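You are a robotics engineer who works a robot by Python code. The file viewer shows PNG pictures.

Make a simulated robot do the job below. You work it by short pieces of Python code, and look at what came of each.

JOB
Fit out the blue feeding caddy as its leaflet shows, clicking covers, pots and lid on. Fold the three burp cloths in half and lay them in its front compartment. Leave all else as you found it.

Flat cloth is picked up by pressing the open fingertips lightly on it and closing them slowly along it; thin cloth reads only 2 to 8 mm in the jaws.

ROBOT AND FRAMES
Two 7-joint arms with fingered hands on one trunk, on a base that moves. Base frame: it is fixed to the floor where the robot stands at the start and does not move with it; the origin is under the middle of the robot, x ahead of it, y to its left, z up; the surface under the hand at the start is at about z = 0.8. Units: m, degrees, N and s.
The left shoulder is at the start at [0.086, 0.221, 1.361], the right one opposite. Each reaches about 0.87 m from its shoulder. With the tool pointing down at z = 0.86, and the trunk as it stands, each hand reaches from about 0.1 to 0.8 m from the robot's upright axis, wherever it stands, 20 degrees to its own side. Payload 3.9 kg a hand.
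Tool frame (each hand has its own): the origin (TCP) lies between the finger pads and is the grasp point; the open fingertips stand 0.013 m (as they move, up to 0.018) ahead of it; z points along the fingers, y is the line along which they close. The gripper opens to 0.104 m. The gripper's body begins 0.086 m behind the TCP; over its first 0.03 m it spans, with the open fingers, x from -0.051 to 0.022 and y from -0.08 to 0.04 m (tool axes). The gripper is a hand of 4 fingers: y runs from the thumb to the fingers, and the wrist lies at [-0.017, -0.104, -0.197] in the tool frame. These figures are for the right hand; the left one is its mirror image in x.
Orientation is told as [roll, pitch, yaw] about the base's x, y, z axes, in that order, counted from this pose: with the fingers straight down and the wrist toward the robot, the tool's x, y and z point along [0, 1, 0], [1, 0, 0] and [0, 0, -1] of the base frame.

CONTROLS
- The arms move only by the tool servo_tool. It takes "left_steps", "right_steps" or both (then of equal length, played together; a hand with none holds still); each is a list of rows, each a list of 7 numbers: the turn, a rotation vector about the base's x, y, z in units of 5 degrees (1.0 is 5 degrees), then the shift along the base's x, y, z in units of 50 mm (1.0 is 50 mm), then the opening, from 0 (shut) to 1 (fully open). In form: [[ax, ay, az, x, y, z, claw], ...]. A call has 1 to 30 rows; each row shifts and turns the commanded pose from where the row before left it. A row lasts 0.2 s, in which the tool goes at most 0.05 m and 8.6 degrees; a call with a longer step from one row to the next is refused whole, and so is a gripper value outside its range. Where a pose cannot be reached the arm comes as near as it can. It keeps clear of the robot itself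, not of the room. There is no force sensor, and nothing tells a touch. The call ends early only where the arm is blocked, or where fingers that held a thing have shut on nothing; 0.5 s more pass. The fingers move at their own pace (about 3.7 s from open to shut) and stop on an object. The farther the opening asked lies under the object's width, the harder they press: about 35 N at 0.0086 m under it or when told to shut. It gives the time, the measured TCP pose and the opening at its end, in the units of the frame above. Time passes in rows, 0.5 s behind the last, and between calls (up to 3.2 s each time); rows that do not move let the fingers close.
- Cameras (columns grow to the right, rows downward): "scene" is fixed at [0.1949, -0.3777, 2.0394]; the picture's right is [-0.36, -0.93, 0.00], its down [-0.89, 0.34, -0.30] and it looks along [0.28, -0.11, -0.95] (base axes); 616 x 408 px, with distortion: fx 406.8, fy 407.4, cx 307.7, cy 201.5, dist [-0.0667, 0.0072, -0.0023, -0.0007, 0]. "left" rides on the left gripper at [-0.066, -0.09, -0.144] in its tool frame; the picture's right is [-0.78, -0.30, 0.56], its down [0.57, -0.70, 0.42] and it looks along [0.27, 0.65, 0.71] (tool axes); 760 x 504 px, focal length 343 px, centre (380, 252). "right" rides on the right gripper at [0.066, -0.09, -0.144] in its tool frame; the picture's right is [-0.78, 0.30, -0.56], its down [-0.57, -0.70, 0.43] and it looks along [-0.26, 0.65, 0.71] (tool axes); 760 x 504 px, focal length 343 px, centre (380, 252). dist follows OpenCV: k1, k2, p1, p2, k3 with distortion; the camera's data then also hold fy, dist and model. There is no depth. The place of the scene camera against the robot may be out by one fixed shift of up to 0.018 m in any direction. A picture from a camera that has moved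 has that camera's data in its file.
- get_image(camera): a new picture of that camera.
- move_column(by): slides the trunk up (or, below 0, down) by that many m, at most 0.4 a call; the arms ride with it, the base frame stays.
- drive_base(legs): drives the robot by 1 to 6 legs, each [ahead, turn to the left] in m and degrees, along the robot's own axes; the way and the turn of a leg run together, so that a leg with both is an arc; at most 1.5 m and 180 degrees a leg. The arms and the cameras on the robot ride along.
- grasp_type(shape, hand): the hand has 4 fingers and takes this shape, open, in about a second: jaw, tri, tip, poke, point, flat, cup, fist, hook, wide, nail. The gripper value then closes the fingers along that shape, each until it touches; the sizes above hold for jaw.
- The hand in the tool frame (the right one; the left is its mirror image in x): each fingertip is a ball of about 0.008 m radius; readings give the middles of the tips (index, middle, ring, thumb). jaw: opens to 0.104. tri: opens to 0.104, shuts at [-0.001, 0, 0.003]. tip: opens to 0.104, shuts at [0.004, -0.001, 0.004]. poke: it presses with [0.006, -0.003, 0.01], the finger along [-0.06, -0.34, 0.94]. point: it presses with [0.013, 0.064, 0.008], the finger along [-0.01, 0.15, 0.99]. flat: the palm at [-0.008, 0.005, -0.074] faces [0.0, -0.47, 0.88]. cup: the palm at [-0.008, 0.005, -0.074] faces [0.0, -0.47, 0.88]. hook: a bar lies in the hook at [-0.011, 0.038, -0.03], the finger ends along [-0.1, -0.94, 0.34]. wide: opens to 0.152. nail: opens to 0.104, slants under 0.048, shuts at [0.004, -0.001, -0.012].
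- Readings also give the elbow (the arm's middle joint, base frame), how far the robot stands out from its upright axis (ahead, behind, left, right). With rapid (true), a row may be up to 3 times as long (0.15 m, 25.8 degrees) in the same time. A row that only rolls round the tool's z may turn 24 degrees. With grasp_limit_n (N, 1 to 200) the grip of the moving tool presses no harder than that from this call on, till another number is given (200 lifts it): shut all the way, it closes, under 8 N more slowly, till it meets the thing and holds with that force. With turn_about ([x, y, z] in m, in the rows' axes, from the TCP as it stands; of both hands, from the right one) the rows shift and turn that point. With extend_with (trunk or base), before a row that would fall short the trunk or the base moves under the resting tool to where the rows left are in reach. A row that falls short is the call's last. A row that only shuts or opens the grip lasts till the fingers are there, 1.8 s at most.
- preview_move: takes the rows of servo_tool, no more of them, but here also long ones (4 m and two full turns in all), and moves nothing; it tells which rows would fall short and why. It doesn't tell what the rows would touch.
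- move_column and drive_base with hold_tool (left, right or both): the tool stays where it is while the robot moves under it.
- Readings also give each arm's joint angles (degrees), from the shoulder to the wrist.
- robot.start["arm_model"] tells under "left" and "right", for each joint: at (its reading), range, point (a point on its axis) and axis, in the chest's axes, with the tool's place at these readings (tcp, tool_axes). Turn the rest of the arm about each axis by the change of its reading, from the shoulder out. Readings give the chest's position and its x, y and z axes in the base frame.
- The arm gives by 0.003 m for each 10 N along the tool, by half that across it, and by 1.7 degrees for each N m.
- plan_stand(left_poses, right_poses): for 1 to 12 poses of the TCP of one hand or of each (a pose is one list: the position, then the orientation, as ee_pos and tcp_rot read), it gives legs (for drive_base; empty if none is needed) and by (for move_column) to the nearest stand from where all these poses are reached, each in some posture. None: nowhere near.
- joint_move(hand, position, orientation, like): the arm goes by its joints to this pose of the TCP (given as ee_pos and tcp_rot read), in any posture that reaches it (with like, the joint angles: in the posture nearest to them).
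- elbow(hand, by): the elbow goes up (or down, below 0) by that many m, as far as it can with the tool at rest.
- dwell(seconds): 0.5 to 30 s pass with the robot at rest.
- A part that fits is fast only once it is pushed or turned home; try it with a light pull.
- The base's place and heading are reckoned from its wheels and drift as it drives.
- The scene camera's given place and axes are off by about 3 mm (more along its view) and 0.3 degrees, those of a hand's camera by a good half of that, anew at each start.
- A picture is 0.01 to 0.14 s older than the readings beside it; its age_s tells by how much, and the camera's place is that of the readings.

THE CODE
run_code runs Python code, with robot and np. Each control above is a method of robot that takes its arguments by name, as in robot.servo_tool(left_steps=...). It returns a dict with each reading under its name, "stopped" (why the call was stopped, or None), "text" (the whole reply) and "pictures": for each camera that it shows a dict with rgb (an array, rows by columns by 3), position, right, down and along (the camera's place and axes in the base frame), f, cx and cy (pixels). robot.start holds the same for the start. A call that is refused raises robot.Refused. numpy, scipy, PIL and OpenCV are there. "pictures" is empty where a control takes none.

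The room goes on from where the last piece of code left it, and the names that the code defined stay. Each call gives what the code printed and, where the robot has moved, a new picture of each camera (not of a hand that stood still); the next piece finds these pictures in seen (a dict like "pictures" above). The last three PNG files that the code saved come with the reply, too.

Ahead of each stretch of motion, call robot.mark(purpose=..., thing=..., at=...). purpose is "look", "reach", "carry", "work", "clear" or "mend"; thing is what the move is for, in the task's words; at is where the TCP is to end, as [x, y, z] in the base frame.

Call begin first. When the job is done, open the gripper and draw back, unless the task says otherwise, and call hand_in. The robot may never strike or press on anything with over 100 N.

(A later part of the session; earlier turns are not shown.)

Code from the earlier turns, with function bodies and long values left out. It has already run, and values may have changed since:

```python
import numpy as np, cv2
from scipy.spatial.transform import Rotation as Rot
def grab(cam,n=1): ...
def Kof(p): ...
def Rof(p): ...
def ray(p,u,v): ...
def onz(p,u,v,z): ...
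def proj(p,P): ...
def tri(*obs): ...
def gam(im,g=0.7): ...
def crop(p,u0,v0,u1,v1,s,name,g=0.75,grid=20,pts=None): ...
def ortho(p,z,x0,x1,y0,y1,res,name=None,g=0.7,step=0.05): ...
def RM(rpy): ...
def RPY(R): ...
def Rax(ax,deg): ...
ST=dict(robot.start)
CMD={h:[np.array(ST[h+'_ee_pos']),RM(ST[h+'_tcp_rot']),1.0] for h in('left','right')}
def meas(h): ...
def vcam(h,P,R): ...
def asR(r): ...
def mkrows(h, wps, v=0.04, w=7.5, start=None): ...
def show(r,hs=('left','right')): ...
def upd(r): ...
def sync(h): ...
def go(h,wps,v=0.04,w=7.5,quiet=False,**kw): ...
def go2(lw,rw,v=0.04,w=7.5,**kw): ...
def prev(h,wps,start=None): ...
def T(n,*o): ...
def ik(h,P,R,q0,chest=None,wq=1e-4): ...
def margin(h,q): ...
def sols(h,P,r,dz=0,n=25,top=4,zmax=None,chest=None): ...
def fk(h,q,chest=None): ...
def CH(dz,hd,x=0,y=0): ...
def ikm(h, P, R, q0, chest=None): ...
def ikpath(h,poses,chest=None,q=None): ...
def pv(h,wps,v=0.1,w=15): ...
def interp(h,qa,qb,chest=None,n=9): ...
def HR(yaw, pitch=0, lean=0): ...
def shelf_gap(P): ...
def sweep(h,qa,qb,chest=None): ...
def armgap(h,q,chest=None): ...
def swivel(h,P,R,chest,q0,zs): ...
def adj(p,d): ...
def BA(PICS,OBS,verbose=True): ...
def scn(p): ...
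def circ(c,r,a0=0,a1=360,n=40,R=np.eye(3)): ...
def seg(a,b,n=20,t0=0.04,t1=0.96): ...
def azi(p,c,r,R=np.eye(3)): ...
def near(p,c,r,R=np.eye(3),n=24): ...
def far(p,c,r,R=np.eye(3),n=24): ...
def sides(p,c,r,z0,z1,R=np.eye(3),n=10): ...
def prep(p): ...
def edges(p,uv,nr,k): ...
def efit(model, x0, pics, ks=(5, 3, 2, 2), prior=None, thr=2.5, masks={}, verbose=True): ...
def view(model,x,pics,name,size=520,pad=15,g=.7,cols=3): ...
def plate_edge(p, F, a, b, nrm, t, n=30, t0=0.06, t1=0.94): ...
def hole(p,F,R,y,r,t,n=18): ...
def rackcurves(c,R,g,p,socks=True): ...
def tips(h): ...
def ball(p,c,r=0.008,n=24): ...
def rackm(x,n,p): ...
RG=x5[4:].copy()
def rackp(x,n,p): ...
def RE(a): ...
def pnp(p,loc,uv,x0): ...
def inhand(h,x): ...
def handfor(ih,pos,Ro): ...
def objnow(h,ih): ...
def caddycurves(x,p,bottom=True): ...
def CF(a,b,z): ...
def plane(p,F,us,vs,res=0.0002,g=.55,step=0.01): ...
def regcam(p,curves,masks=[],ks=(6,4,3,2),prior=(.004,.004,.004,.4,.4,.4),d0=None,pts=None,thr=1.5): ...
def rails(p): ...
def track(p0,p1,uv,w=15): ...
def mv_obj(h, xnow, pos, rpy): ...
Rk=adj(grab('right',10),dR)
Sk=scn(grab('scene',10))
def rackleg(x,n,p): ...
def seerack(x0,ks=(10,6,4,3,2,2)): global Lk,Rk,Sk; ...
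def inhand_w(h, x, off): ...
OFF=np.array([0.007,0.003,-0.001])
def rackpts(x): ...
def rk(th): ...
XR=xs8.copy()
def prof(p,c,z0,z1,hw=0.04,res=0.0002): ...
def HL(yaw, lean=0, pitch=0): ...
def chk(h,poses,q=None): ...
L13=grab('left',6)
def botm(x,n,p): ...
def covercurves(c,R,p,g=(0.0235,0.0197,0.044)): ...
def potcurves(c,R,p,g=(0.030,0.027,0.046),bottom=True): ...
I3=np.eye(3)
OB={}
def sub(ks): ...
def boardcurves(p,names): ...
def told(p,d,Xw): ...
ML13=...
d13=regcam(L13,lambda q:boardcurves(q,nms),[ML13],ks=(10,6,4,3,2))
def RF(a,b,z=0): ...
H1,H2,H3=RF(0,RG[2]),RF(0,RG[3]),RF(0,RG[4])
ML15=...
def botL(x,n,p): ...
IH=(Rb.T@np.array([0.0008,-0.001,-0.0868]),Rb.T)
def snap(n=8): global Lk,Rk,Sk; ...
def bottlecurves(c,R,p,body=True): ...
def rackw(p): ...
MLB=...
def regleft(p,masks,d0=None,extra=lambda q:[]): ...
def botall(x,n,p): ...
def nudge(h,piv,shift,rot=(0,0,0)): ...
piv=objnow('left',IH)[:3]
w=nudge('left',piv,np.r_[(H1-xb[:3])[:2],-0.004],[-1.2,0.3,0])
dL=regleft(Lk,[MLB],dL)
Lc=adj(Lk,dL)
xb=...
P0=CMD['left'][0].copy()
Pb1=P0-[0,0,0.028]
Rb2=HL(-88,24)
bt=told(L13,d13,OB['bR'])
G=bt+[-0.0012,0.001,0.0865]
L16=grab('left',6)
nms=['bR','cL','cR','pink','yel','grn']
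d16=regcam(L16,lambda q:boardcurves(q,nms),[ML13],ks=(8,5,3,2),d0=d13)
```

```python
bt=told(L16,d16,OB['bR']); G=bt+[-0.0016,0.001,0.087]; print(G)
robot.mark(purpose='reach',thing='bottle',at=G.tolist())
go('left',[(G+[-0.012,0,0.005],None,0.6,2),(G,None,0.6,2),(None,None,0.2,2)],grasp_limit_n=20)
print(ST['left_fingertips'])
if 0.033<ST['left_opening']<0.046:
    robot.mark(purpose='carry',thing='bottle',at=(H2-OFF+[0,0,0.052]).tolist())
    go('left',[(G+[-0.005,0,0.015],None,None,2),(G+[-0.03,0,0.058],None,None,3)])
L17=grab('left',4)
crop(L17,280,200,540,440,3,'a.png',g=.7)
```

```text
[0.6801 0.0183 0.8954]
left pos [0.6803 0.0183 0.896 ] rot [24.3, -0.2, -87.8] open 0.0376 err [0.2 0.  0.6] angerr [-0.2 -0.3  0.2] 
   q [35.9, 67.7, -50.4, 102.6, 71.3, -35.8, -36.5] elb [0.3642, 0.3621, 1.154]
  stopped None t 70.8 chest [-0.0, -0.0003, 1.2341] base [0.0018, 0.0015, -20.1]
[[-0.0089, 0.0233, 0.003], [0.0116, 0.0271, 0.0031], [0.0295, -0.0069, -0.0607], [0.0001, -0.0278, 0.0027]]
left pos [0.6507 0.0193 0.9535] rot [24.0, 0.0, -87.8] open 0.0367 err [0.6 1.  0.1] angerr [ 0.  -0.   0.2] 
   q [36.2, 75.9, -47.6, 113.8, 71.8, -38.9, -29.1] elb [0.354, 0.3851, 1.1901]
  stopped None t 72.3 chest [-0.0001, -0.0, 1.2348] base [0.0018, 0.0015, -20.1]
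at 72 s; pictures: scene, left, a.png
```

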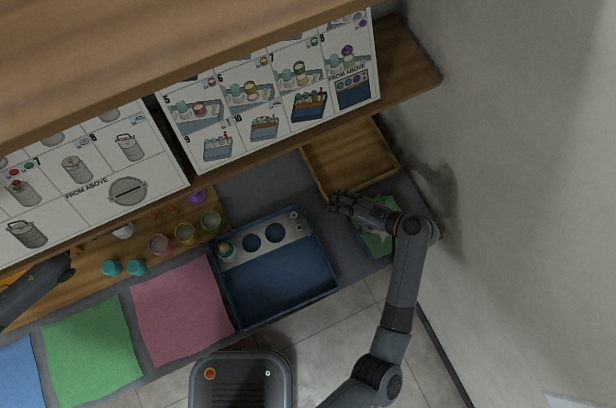

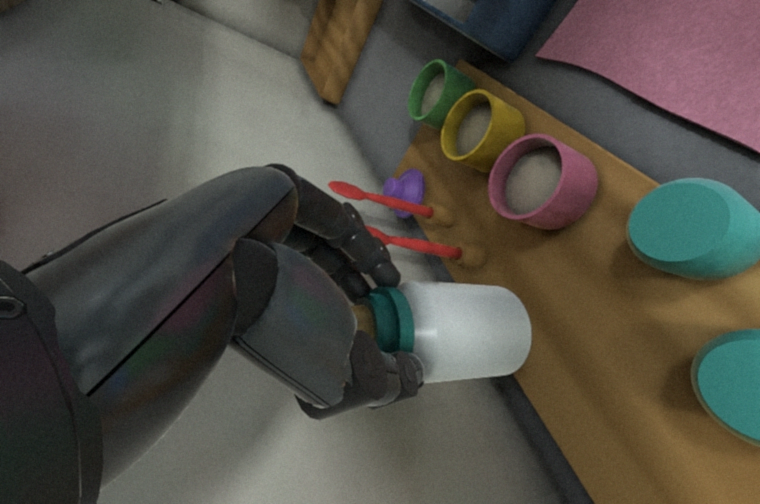

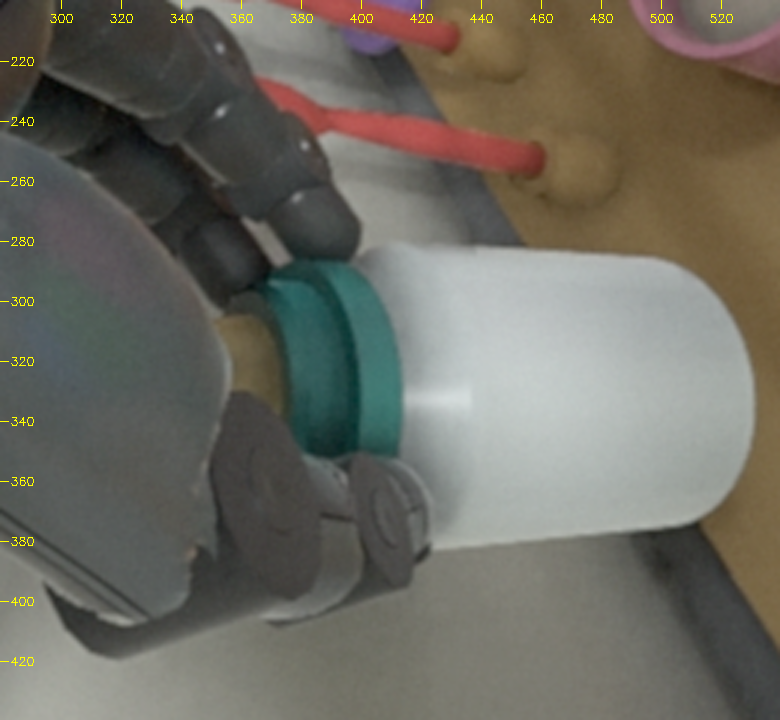

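```python
IH=(Rb2.T@np.array([0.0012,-0.001,-0.087]),Rb2.T)
OFB=np.array([0.0085,0.0075,0.001])
Ht=H2-OFB; Yb=RE([-0.8,0.2,0])@Rax([0,0,1],31)
ws=[handfor(IH,[0.58,-0.03,0.872],Rax([0,0,1],8)),handfor(IH,[0.556,-0.17,0.886],Rax([0,0,1],20)),handfor(IH,[0.548,-0.28,0.886],Rax([0,0,1],28)),handfor(IH,np.r_[Ht[:2]+[0.008,-0.003],0.884],Yb),handfor(IH,np.r_[Ht[:2],0.87],Yb),handfor(IH,Ht+[0,0,0.006],Yb)]
chk('left',ws)
go('left',[(*w,None) for w in ws[:4]]+[(*ws[4],None,1),(*ws[5],None,3)],v=0.035)
MLB=np.array([(0,255),(270,162),(300,170),(372,225),(402,270),(420,278),(520,282),(538,335),(520,378),(415,400),(315,422),(230,350),(130,480),(100,504),(0,504)],np.float32)
snap(); dL=regleft(Lk,[MLB,np.array([(250,385),(600,385),(600,504),(250,504)])],dL); Lc=adj(Lk,dL)
xb=efit(botall,np.r_[H2+[0,0,0.007],0,-1],dict(L=Lc,R=Rk),ks=(8,5,3,2),masks=dict(L=[ML15]),prior=np.array([.005,.005,.005,3,3])); print(xb,(xb[:3]-H2)*1000)
view(lambda x,n,p:botall(x,n,p)+rackw(p)[2:6],xb,dict(L=Lc,R=Rk,S=Sk),'a.png',size=640,pad=25)
```

```text
[ 0.579 -0.029  0.959] err 0.001 m17 [ 29.  69. -45. 127.  44. -50.  -1.] elb [0.35 0.38 1.15] shelf 0.034 wall 0.119
   [ 0.555 -0.169  0.973] err 0.000 m29 [ 45.  41. -57. 115.  25. -72.  20.] elb [0.4  0.24 1.09] shelf 0.045 wall 0.152
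   [ 0.546 -0.28   0.973] err 0.000 m37 [ 56.  20. -63.  94.  20. -78.  30.] elb [0.4  0.12 1.1 ] shelf 0.066 wall 0.165
   [ 0.489 -0.319  0.971] err 0.000 m31 [ 58.  11. -66.  91.  16. -84.  38.] elb [0.39 0.08 1.09] shelf 0.124 wall 0.224
   [ 0.481 -0.316  0.957] err 0.000 m31 [ 56.  11. -67.  92.  14. -84.  39.] elb [0.38 0.08 1.09] shelf 0.137 wall 0.232
   [ 0.481 -0.316  0.931] err 0.000 m34 [ 55.  11. -70.  90.  13. -81.  41.] elb [0.38 0.09 1.08] shelf 0.149 wall 0.232
left pos [ 0.4819 -0.3153  0.9314] rot [23.5, -0.4, -57.0] open 0.034 err [ 1.3  0.6 -0.1] angerr [ 0.2  0.  -0. ] 
   q [55.6, 11.8, -70.2, 89.9, 13.7, -80.7, 41.3] elb [0.3819, 0.086, 1.081]
  stopped None t 76.4 chest [0.0002, -0.0, 1.2343] base [0.0018, 0.0015, -20.1]
reg [ 4.2  4.  -3.6] [-0.01 -1.34  0.61] n 134
L 39 / 54 med 0.42 | R 58 / 64 med 0.62 | 
[ 0.4771 -0.3085  0.8428 -1.3559 12.2869] [-13.2092   1.3447   3.2858]
at 76 s; pictures: scene, left, a.png
```

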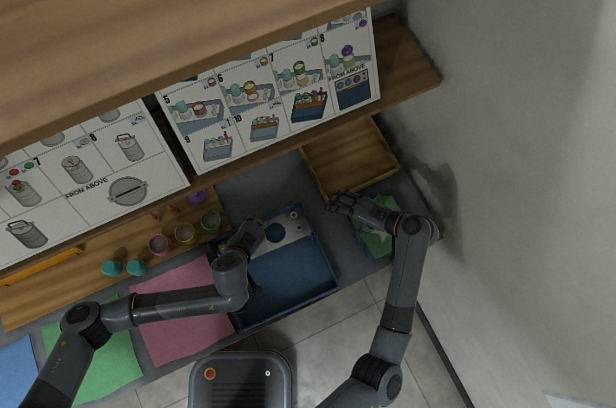

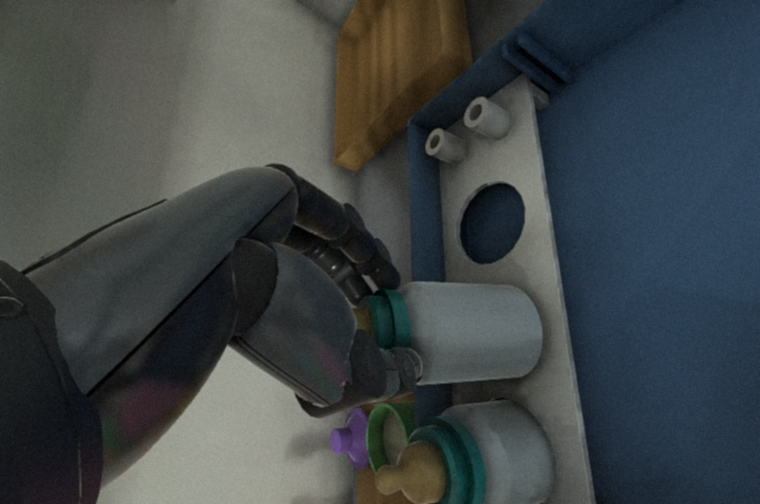

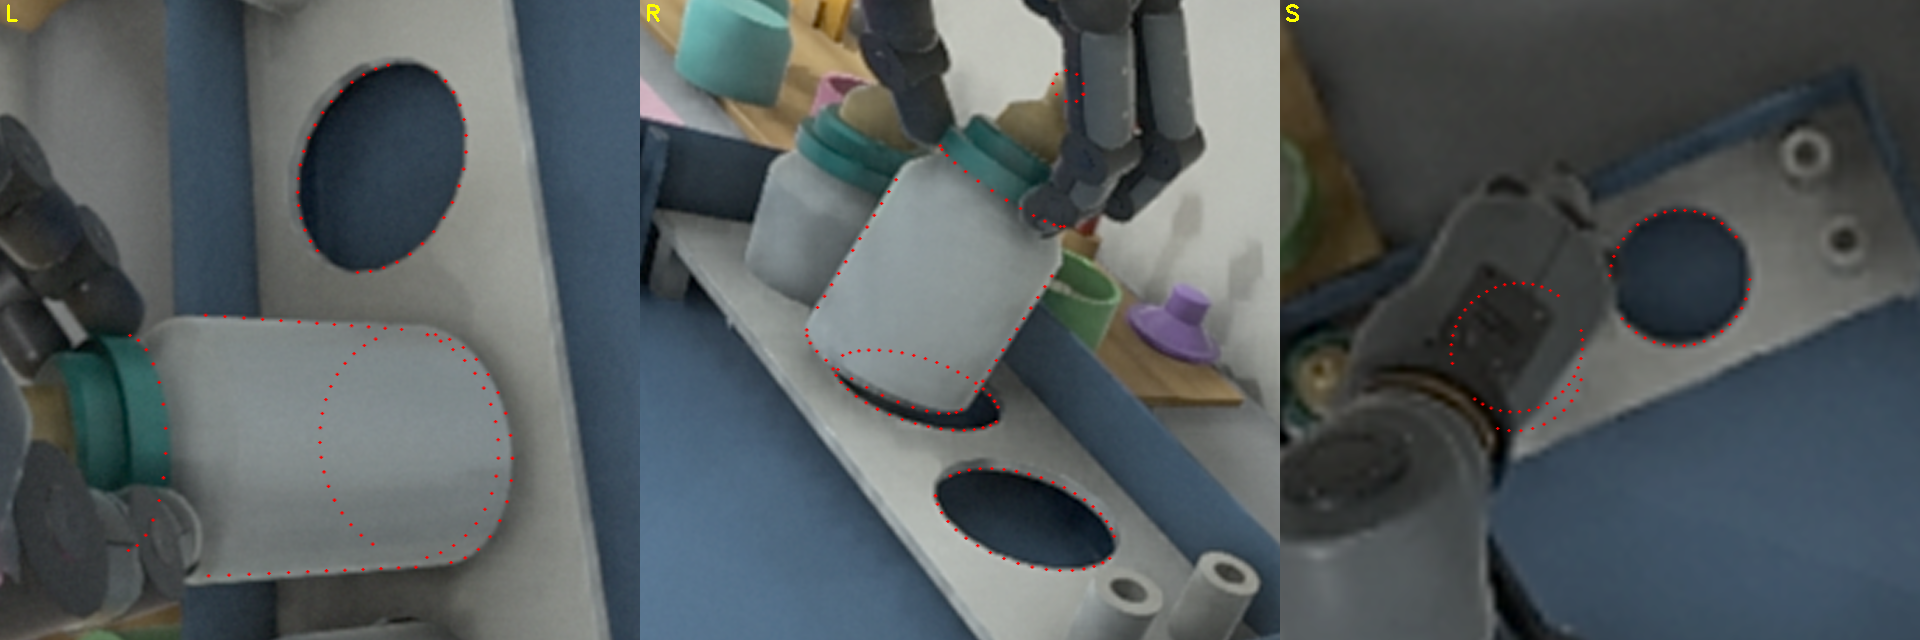

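```python
xb=efit(botall,xb,dict(L=Lc,R=Rk),ks=(4,3,2),masks=dict(L=[ML15])); print(xb)
piv=told(Lk,dL,xb[:3])
M=RE([0.3,-1.1,0])@RE([xb[3],xb[4],0]).T; rot=Rot.from_matrix(M).as_euler('xyz',degrees=True)
w=nudge('left',piv,np.r_[(H2-xb[:3])[:2],H2[2]+0.005-xb[2]],rot)
wm=nudge('left',piv,np.r_[0.5*(H2-xb[:3])[:2],0.005],rot*0.5)
go('left',[(*wm,None,2),(*w,None,2)])
snap(); dL=regleft(Lk,[MLB,np.array([(250,385),(600,385),(600,504),(250,504)])],dL); Lc=adj(Lk,dL)
xb=efit(botall,np.r_[H2+[0,0,0.005],0,-1],dict(L=Lc,R=Rk),ks=(8,5,3,2),masks=dict(L=[ML15])); print(xb,(xb[:3]-H2)*1000)
view(lambda x,n,p:botall(x,n,p)+rackw(p)[2:6],xb,dict(L=Lc,R=Rk,S=Sk),'a.png',size=640,pad=25)
```

```text
L 39 / 54 med 0.47 | R 58 / 64 med 0.68 | 
[ 0.4771 -0.3086  0.8428 -1.477  12.3817]
left pos [ 0.4734 -0.3206  0.9335] rot [35.9, -6.5, -57.7] open 0.034 err [ 0.4 -0.7 -0.1] angerr [-0.  -0.2  0.2] 
   q [57.0, 9.3, -78.4, 88.1, 1.2, -84.3, 45.8] elb [0.3761, 0.073, 1.0812]
  stopped None t 77.5 chest [-0.0001, -0.0004, 1.2343] base [0.0018, 0.0015, -20.1]
reg [ 5.6  4.2 -2.8] [-0.06 -1.24  0.55] n 151
L 46 / 54 med 0.58 | R 49 / 64 med 0.43 | 
[ 0.4894 -0.3116  0.846  -0.6332 -1.5522] [-0.9998 -1.7874  6.4959]
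at 78 s; pictures: scene, left, a.png
```

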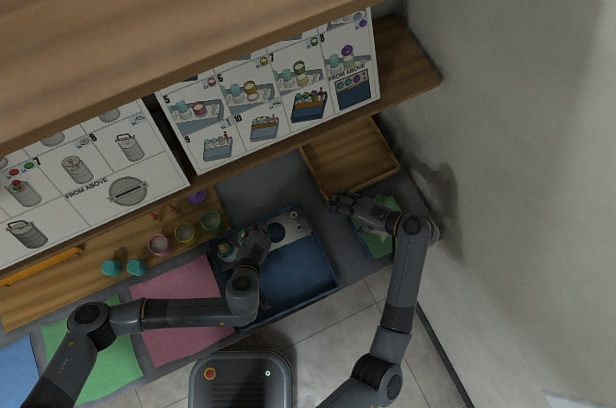

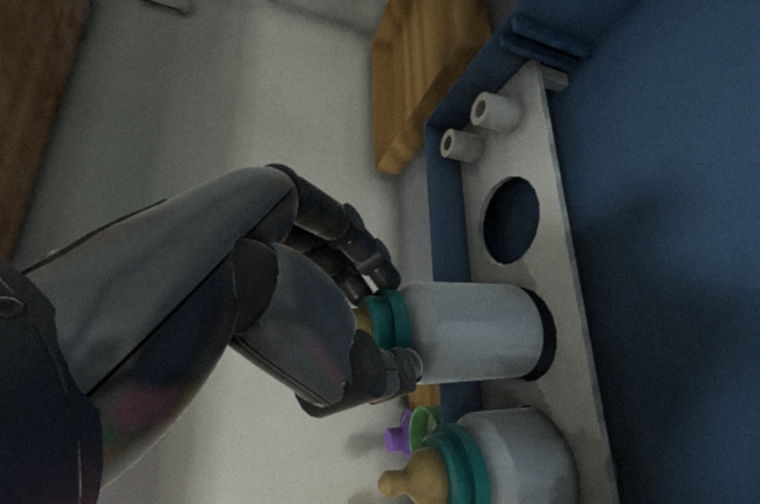

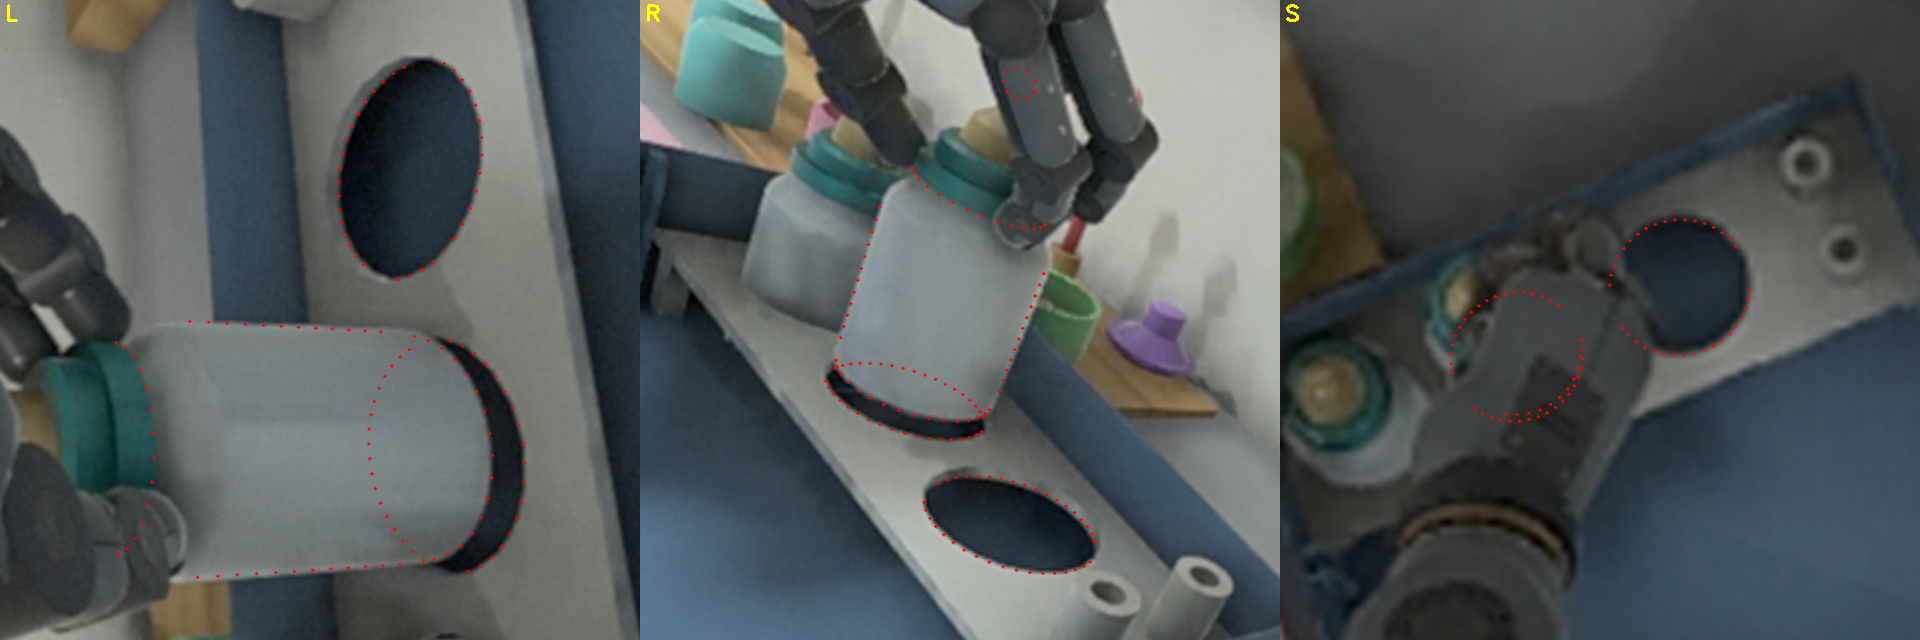

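```python
P0=CMD['left'][0]+np.r_[0.0008,0.0016,0]
go('left',[(P0-[0,0,0.003],None,None,1),(P0-[0,0,0.014],None,None,2)])
e=meas('left')[0]-CMD['left'][0]
snap(); dL=regleft(Lk,[MLB,np.array([(250,385),(600,385),(600,504),(250,504)])],dL); Lc=adj(Lk,dL)
xb=efit(lambda x,n,p:botall(x,n,p)[:3]+botall(x,n,p)[4:],np.r_[H2+[0,0,-0.0075],0,-1],dict(L=Lc,R=Rk),ks=(8,5,3,2),masks=dict(L=[ML15])); print(xb,(xb[:3]-H2)*1000)
if xb[2]<H2[2]-0.004 and abs(xb[3:]).max()<4:
    go('left',[(P0-[0,0,0.014+xb[2]-0.8062],None,None,4)])
    snap()
crop(Rk,100,60,300,280,4,'a.png')
```

```text
left pos [ 0.4754 -0.3183  0.9197] rot [35.8, -6.4, -57.7] open 0.0323 err [ 1.6 -0.   0.1] angerr [-0.  -0.1  0.2] 
   q [56.0, 9.4, -79.3, 86.9, 0.2, -82.9, 46.6] elb [0.3739, 0.0761, 1.0771]
  stopped None t 78.6 chest [0.0001, -0.0003, 1.2343] base [0.0018, 0.0015, -20.1]
reg [ 5.7  3.9 -3.4] [ 0.04 -1.41  0.52] n 140
L 32 / 38 med 0.48 | R 38 / 48 med 0.75 | 
[ 0.4916 -0.3103  0.8308 -1.6514 -1.3032] [ 1.2139 -0.4668 -8.7061]
left pos [ 0.4744 -0.319   0.8964] rot [35.9, -6.5, -57.8] open 0.0321 err [ 0.6 -0.7  1.4] angerr [-0.  -0.2  0.1] 
   q [54.6, 8.6, -81.0, 84.1, -1.5, -80.5, 48.3] elb [0.368, 0.075, 1.0689]
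  stopped None t 79.8 chest [-0.0003, -0.0001, 1.2344] base [0.0018, 0.0015, -20.1]
at 80 s; pictures: scene, left, a.png
```

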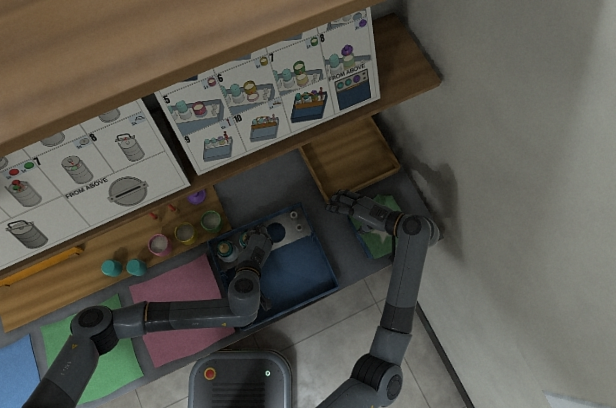

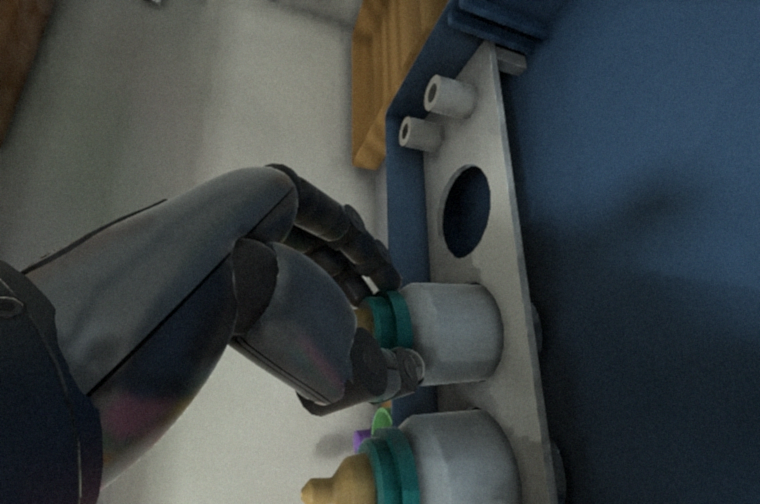

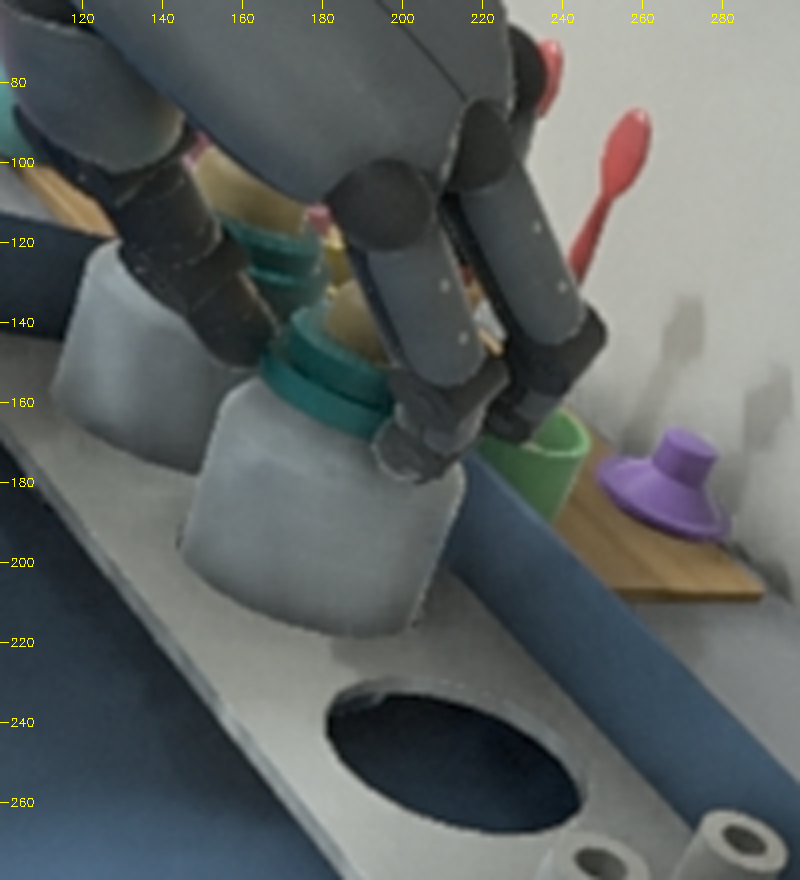

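```python
P0,R0_=CMD['left'][:2]
robot.mark(purpose='clear',thing='bottle',at=(P0+[-0.025,-0.01,0.065]).tolist())
go('left',[(None,None,0.58,1),(P0+[-0.025,-0.008,0.065],HL(-56,25),0.6,3)],quiet=True)
Rc=HL(-45,0); OFP=np.array([0.004,0.005,0.0]); G=OB['cR']-OFP; G[2]=0.836
robot.mark(purpose='reach',thing='cover',at=G.tolist())
ws=[([0.46,-0.16,0.962],HL(-50,10),0.64),([0.525,0.0,0.90],Rc,0.64),(G+[0,0,0.036],Rc,0.64,2)]
chk('left',ws)
go('left',ws)
snap()
def covercurves(c,R,p,g=(0.0234,0.0188,0.0455)):
    r,rt,h=g; Z=lambda z:np.array(c)+R[:,2]*z
    return [near(p,Z(0),r,R,16),circ(Z(h),rt,n=24,R=R)]+sides(p,c,r,0.004,0.030,R,8)
nms=['cR','pink','yel','grn']
d18=regcam(Lk,lambda q:boardcurves(q,nms),[ML13],ks=(8,5,3,2),d0=d13); print((told(Lk,d18,OB['cR'])-OB['cR'])*1000)
view(lambda x,n,p:boardcurves(p,nms),None,dict(L=adj(Lk,d18)),'a.png',size=900)
# bottles in the rack
BT={}
for n,Hh in(('1',H1),('2',H2)):
    def bm(x,nm,p):
        cs=bottlecurves(x[:3],RE([0.3,-1.1,0]),p); return cs[:2]+cs[7:] if nm=='S' else cs[:1]+cs[2:4]+cs[7:]
    BT[n]=efit(bm,np.r_[Hh[:2],0.8065],dict(R=Rk,S=Sk),ks=(4,3,2),prior=np.array([.003,.003,.002])); print(BT[n],(BT[n]-Hh)*1000)
view(lambda x,n,p:bottlecurves(BT['1'],RE([0.3,-1.1,0]),p)+bottlecurves(BT['2'],RE([0.3,-1.1,0]),p),None,dict(R=Rk,S=Sk),'b.png',size=700)
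```

```text
[ 0.46  -0.16   0.962] err 0.000 m18 [ 33.  33. -54. 126.  17. -89.  41.] elb [0.36 0.24 1.04] shelf 0.109 wall 0.221
   [0.525 0.    0.9  ] err 0.000 m15 [  6.  53. -29. 129.  32. -64.  27.] elb [0.27 0.37 1.05] shelf 0.09 wall 0.132
   [0.54  0.029 0.872] err 0.000 m19 [  2.  55. -28. 125.  34. -58.  23.] elb [0.26 0.39 1.06] shelf 0.114 wall 0.114
left pos [0.5412 0.0288 0.8722] rot [-0.2, 0.0, -44.8] open 0.0666 err [1.  0.2 0.2] angerr [-0.1  0.1  0.2] 
   q [5.9, 62.1, -32.9, 125.1, 35.7, -53.2, 29.2] elb [0.2749, 0.399, 1.0879]
  stopped None t 85.1 chest [0.0002, -0.0003, 1.2342] base [0.0018, 0.0015, -20.1]
reg [1.5 1.7 0.5] [ 0.88 -0.41  0.54] n 176
[-3.0866 -5.8914 -1.0847]
R 37 / 40 med 0.50 | S 33 / 44 med 0.25 | 
[ 0.4883 -0.2376  0.8068] [  1.7307   0.6768 -32.6636]
R 33 / 40 med 0.33 | S 35 / 44 med 0.27 | 
[ 0.4937 -0.3096  0.8069] [  3.3264   0.2868 -32.5976]
at 85 s; pictures: scene, left, a.png, b.png
```

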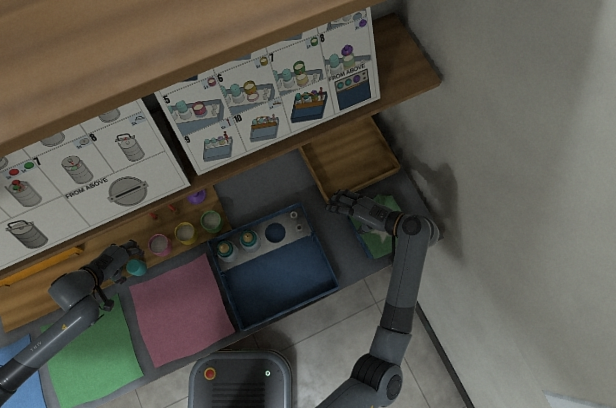

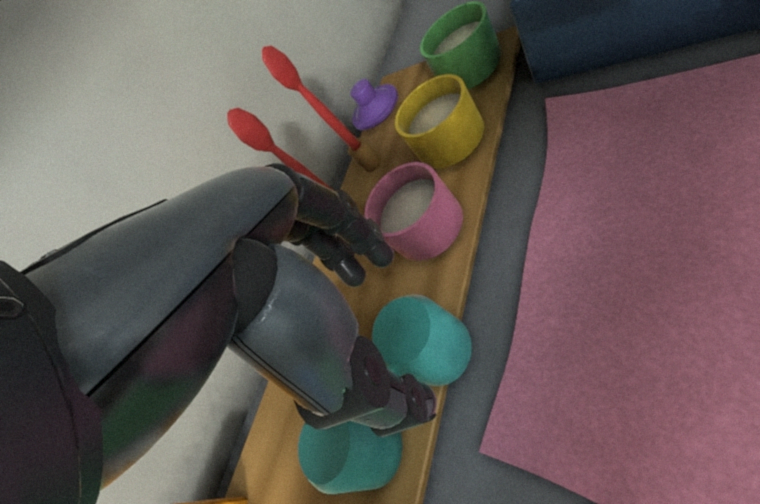

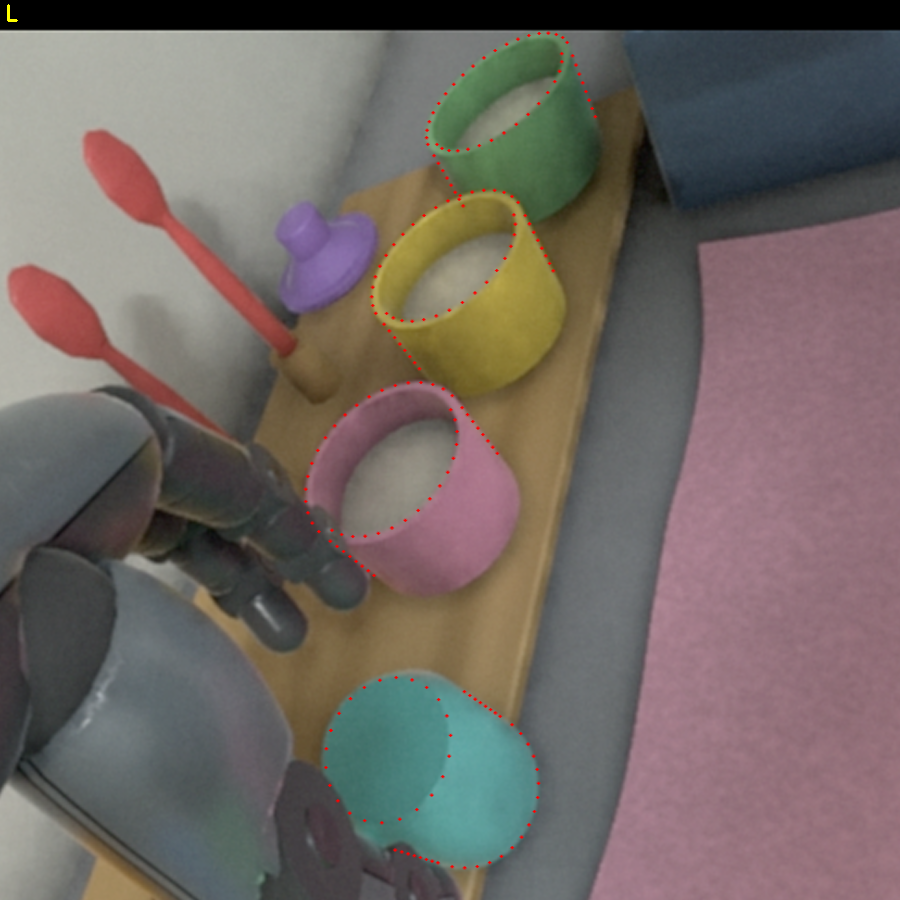

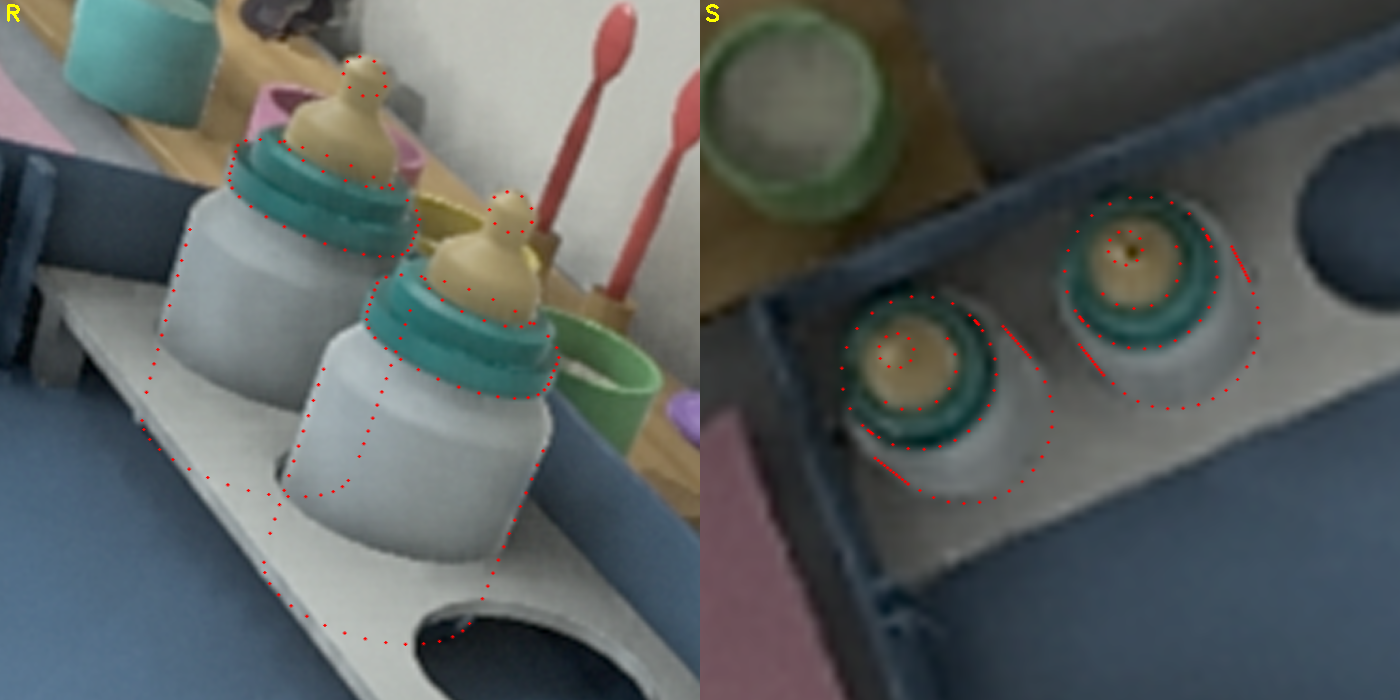

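```python
RU=RE([0.3,-1.1,0]); LED={n:BT[n]+RU[:,2]*0.091 for n in BT}; print(LED)
ct=told(Lk,d18,OB['cR']); G=ct+np.r_[-0.001*Rc[:2,1],0.027]; print(G)
robot.mark(purpose='reach',thing='cover',at=G.tolist())
go('left',[(G,None,0.64,3),(None,None,0.25,2)],grasp_limit_n=30)
print(ST['left_fingertips'])
Lg=grab('left',4)
if 0.033<ST['left_opening']<0.05:
    IH=(Rc.T@(ct-G),Rc.T)
    OFC=np.array([0.0085,0.006,0.001]); Lt=LED['1']-OFC
    robot.mark(purpose='carry',thing='cover',at=(Lt+[0,0,0.027]).tolist())
    Yc=Rax([0,0,1],-5)
    ws=[(G+[0,0,0.035],None,None,2),(*handfor(IH,[0.505,-0.07,0.905],Yc),None),(*handfor(IH,[0.482,-0.19,0.948],Yc),None),(*handfor(IH,np.r_[Lt[:2],0.947],Yc),None,2),(*handfor(IH,np.r_[Lt[:2],0.922],Yc),None,3)]
    chk('left',[w for w in ws[1:]])
    go('left',ws)
    snap()
    crop(Rk,100,20,280,200,4,'a.png'); crop(Lk,280,200,540,440,3,'b.png')
```

```text
{'1': array([ 0.4866, -0.2381,  0.8978]), '2': array([ 0.4919, -0.31  ,  0.8979])}
[0.5404 0.0284 0.8361]
left pos [0.5414 0.0284 0.8361] rot [-0.2, 0.0, -44.8] open 0.0315 err [ 1.  0. -0.] angerr [-0.1  0.1  0.2] 
   q [5.1, 58.8, -35.8, 120.5, 31.8, -49.9, 28.2] elb [0.2689, 0.3911, 1.0721]
  stopped None t 87.8 chest [0.0004, -0.0001, 1.2342] base [0.0018, 0.0015, -20.1]
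[[-0.0094, 0.0234, 0.0042], [0.0106, 0.0267, 0.0043], [0.03, -0.007, -0.0615], [0.0008, -0.0268, 0.0031]]
at 88 s; pictures: scene, left
```

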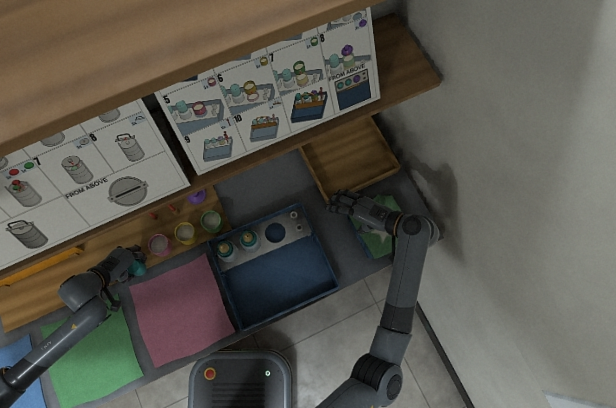

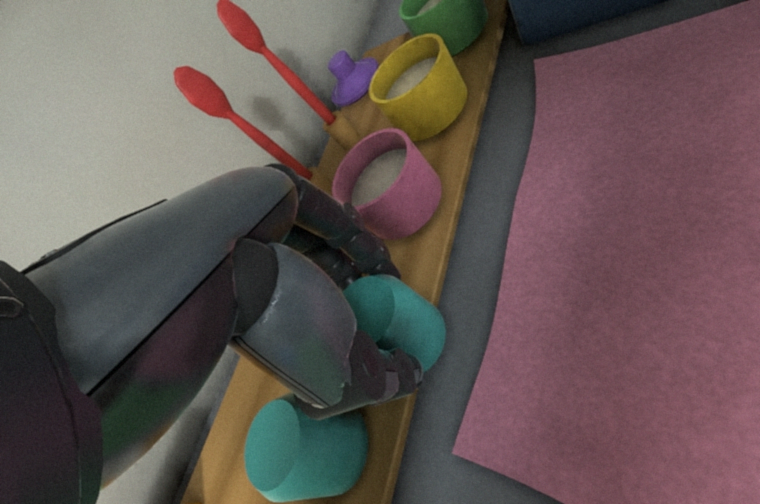

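```python
IH=(Rc.T@(ct-G),Rc.T)
OFC=np.array([0.0085,0.006,0.001]); Lt=LED['1']-OFC
robot.mark(purpose='carry',thing='cover',at=(Lt+[0,0,0.027]).tolist())
Yc=Rax([0,0,1],-5)
ws=[(G+[0,0,0.035],Rc,None,2),(*handfor(IH,[0.505,-0.07,0.905],Yc),None),(*handfor(IH,[0.482,-0.18,0.948],Yc),None),(*handfor(IH,np.r_[Lt[:2],0.947],Yc),None,2),(*handfor(IH,np.r_[Lt[:2],0.916],Yc),None,3)]
chk('left',ws)
go('left',ws)
snap()
crop(Rk,100,20,280,200,4,'a.png'); crop(Lk,280,200,540,440,3,'b.png')
```

```text
[0.54  0.028 0.871] err 0.000 m19 [  6.  62. -33. 125.  35. -53.  29.] elb [0.27 0.4  1.09] shelf 0.114 wall 0.114
   [ 0.504 -0.069  0.932] err 0.000 m14 [ 20.  52. -41. 130.  33. -69.  34.] elb [0.32 0.34 1.07] shelf 0.068 wall 0.158
   [ 0.481 -0.179  0.975] err 0.000 m22 [ 37.  35. -49. 122.  29. -81.  42.] elb [0.37 0.24 1.05] shelf 0.06 wall 0.190
   [ 0.477 -0.243  0.974] err 0.000 m32 [ 44.  26. -54. 112.  27. -81.  45.] elb [0.38 0.18 1.06] shelf 0.069 wall 0.200
   [ 0.477 -0.243  0.943] err 0.000 m34 [ 42.  26. -56. 110.  25. -78.  45.] elb [0.37 0.18 1.05] shelf 0.086 wall 0.200
left pos [ 0.4792 -0.2433  0.9429] rot [0.2, 0.0, -49.8] open 0.0319 err [ 1.7  0.  -0.1] angerr [ 0.1 -0.2  0.2] 
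   q [41.9, 26.0, -56.0, 109.4, 24.8, -77.5, 45.0] elb [0.3761, 0.1821, 1.0491]
  stopped None t 91.3 chest [0.0002, -0.0002, 1.2334] base [0.0018, 0.0015, -20.1]
at 91 s; pictures: scene, left, a.png, b.png
```

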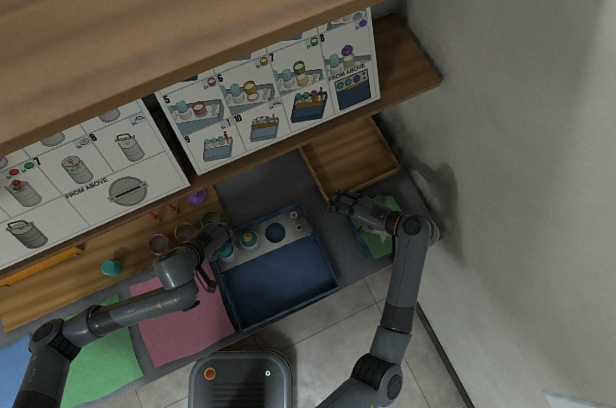

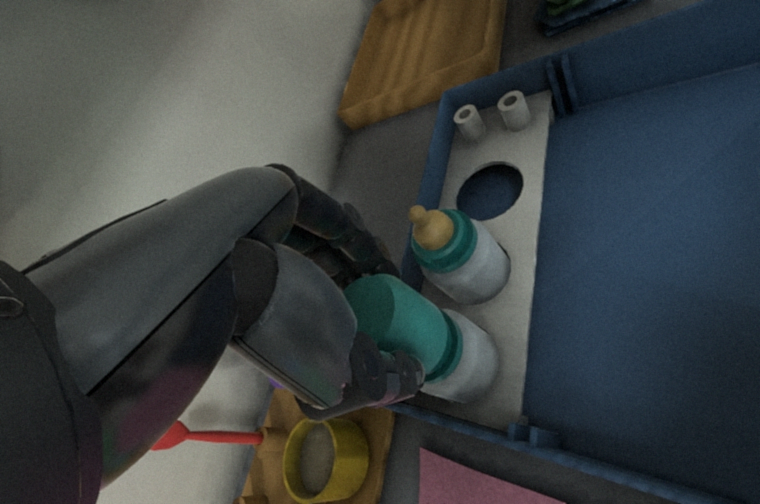

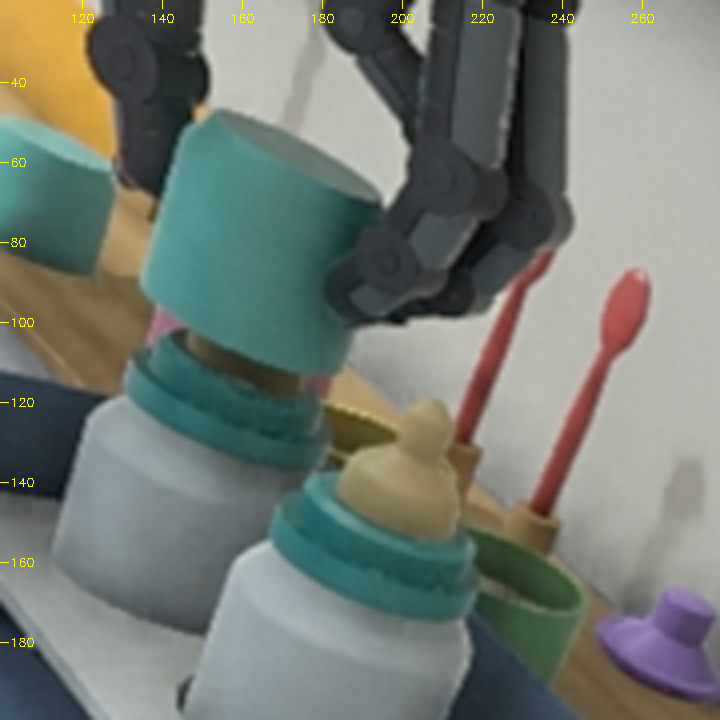

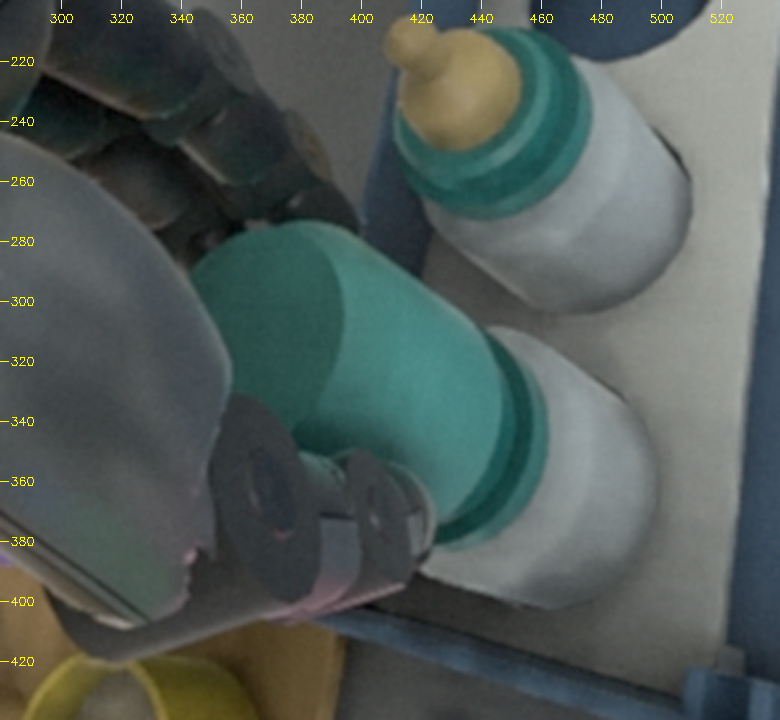

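```python
XRL=XR.copy(); XRL[3:5]=0
def rackw(p): return rackcurves(XRL[:3],RE(XRL[3:6]),RG,p,True)
def collar(led,p,full=False):
    c=np.array(led)-[0,0,0.091]; cs=bottlecurves(c,I3,p); return cs[:1]+cs[2:4]+(cs[1:2]+cs[7:8] if full else [])+sides(p,c,0.0276,0.04,0.066,I3,6)
MLC=np.array([(0,255),(270,162),(300,170),(372,225),(402,270),(398,280),(380,270),(345,285),(358,328),(378,340),(385,350),(415,352),(427,380),(415,400),(315,422),(230,350),(130,480),(100,504),(0,504)],np.float32)
MLall=np.array([(0,255),(270,162),(300,170),(372,225),(402,270),(450,305),(505,345),(500,390),(440,405),(315,422),(230,350),(130,480),(100,504),(0,504)],np.float32)
def fingersR(extra=0):
    # left fingers as seen by the right camera
    P,R=meas('left'); ms=[]; t=np.array(ST['left_fingertips'])
    for i,kn in((0,[-0.012,0.028,-0.03]),(1,[0.012,0.028,-0.03])):
        a=P+OFC+R@t[i]; b=P+OFC+R@(np.array(kn)+[0,t[i][1]-0.005,0]); c=P+OFC+R@[kn[0],0.045,-0.08]
        uv=proj(Rk,np.vstack([ball(Rk,q,0.011,10) for q in(a,b,c)])); ms.append(cv2.convexHull(uv.astype(np.float32))[:,0])
    return ms
def fitcover(n,dz,ks=(6,4,3,2)):
    global dL,Lc
    o='2' if n=='1' else '1'
    dL=regcam(Lk,lambda q:rackw(q)[4:]+(collar(LED[o],q,True) if n=='1' else []),[MLall],ks=(10,6,4,3,2),prior=(.008,.008,.008,.5,.5,.5),d0=np.r_[OFF,0,0,0]); Lc=adj(Lk,dL)
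    def m(x,nm,p):
        return covercurves(x[:3],RE([x[3],x[4],0]),p)+collar(x[5:8],p)
    x=efit(m,np.r_[LED[n]+[0,0,dz],0,0,LED[n]],dict(L=Lc,R=Rk),ks=ks,masks=dict(L=[MLC],R=fingersR()),prior=np.array([.005,.005,.005,3,3,.002,.002,.001]))
    print('cover',x[:5],'ledge',x[5:],'rel',(x[:3]-x[5:8])*1000)
    view(m,x,dict(L=Lc,R=Rk),'a.png',size=750,pad=15); return x
xv=fitcover('1',0.019)
```

```text
reg [ 5.6  3.6 -3.3] [-0.25 -0.24  0.78] n 187
L 52 / 90 med 0.23 | R 71 / 90 med 0.26 | 
cover [ 0.4839 -0.2371  0.9162  0.3054 -0.0822] ledge [ 0.4854 -0.2383  0.8977] rel [-1.5307  1.2132 18.4664]
at 91 s; pictures: a.png
```

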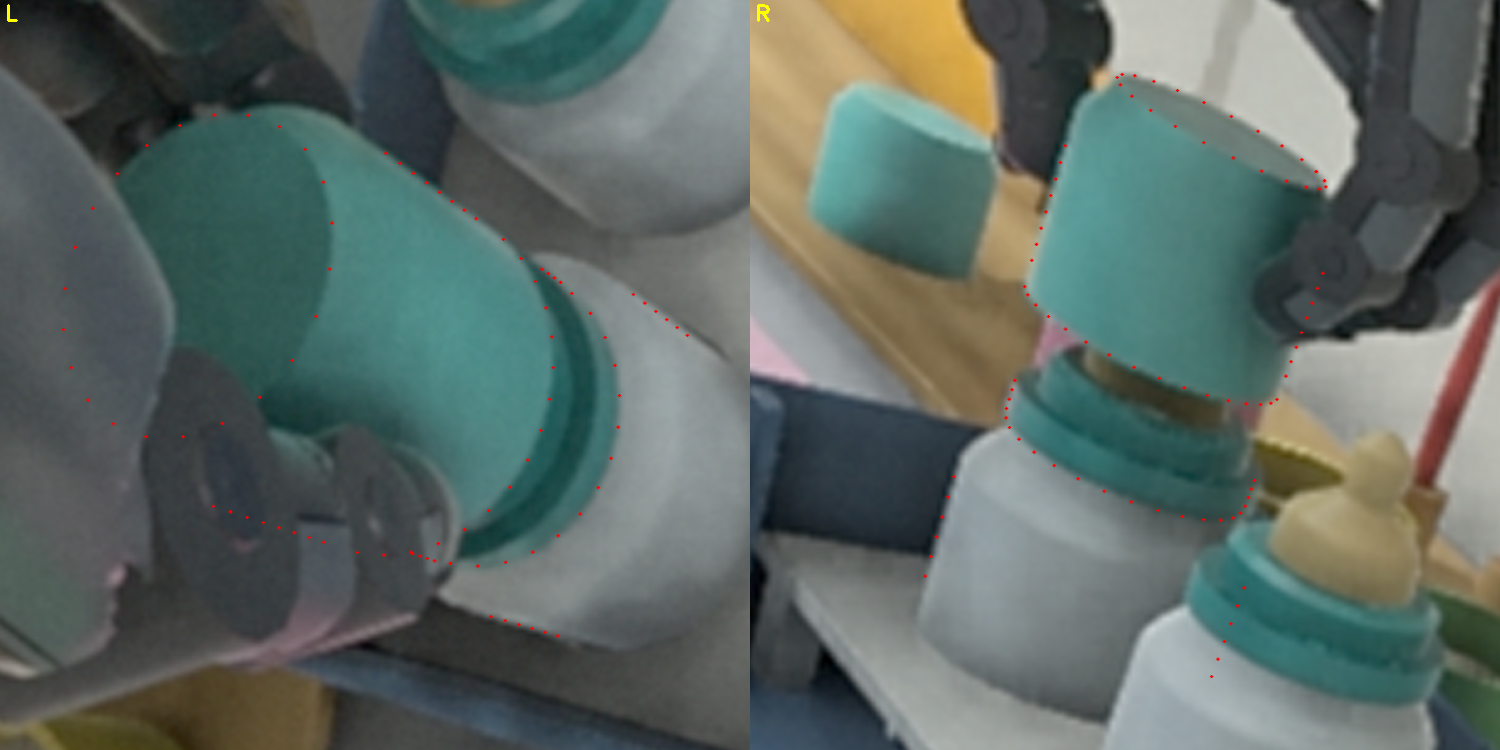

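```python
P0=CMD['left'][0]+np.r_[(xv[5:7]-xv[:2]),0]; dz=xv[2]-xv[7]
robot.mark(purpose='work',thing='cover',at=(P0-[0,0,dz]).tolist())
go('left',[(P0-[0,0,0.005],None,0.15,2),(P0-[0,0,dz+0.002],None,None,4)],grasp_limit_n=35)
PS1=P0-[0,0,dz]
snap(); xv=fitcover('1',0.002); crop(Rk,110,50,220,170,7,'b.png')
```

```text
left pos [ 0.4801 -0.2446  0.9245] rot [0.1, -0.1, -49.8] open 0.0298 err [ 1.1 -0.1  2. ] angerr [-0.  -0.1  0.2] 
   q [40.7, 25.6, -57.2, 107.6, 23.2, -75.1, 45.0] elb [0.3709, 0.1829, 1.044]
  stopped None t 92.6 chest [0.0001, -0.0001, 1.2335] base [0.0018, 0.0015, -20.1]
reg [ 6.1  3.4 -2.5] [-0.09 -0.14  0.77] n 186
L 50 / 90 med 0.22 | R 66 / 90 med 0.23 | 
cover [ 0.4851 -0.2386  0.8988 -0.2773 -0.0304] ledge [ 0.4842 -0.238   0.898 ] rel [ 0.9759 -0.6027  0.7567]
at 93 s; pictures: scene, left, a.png, b.png
```

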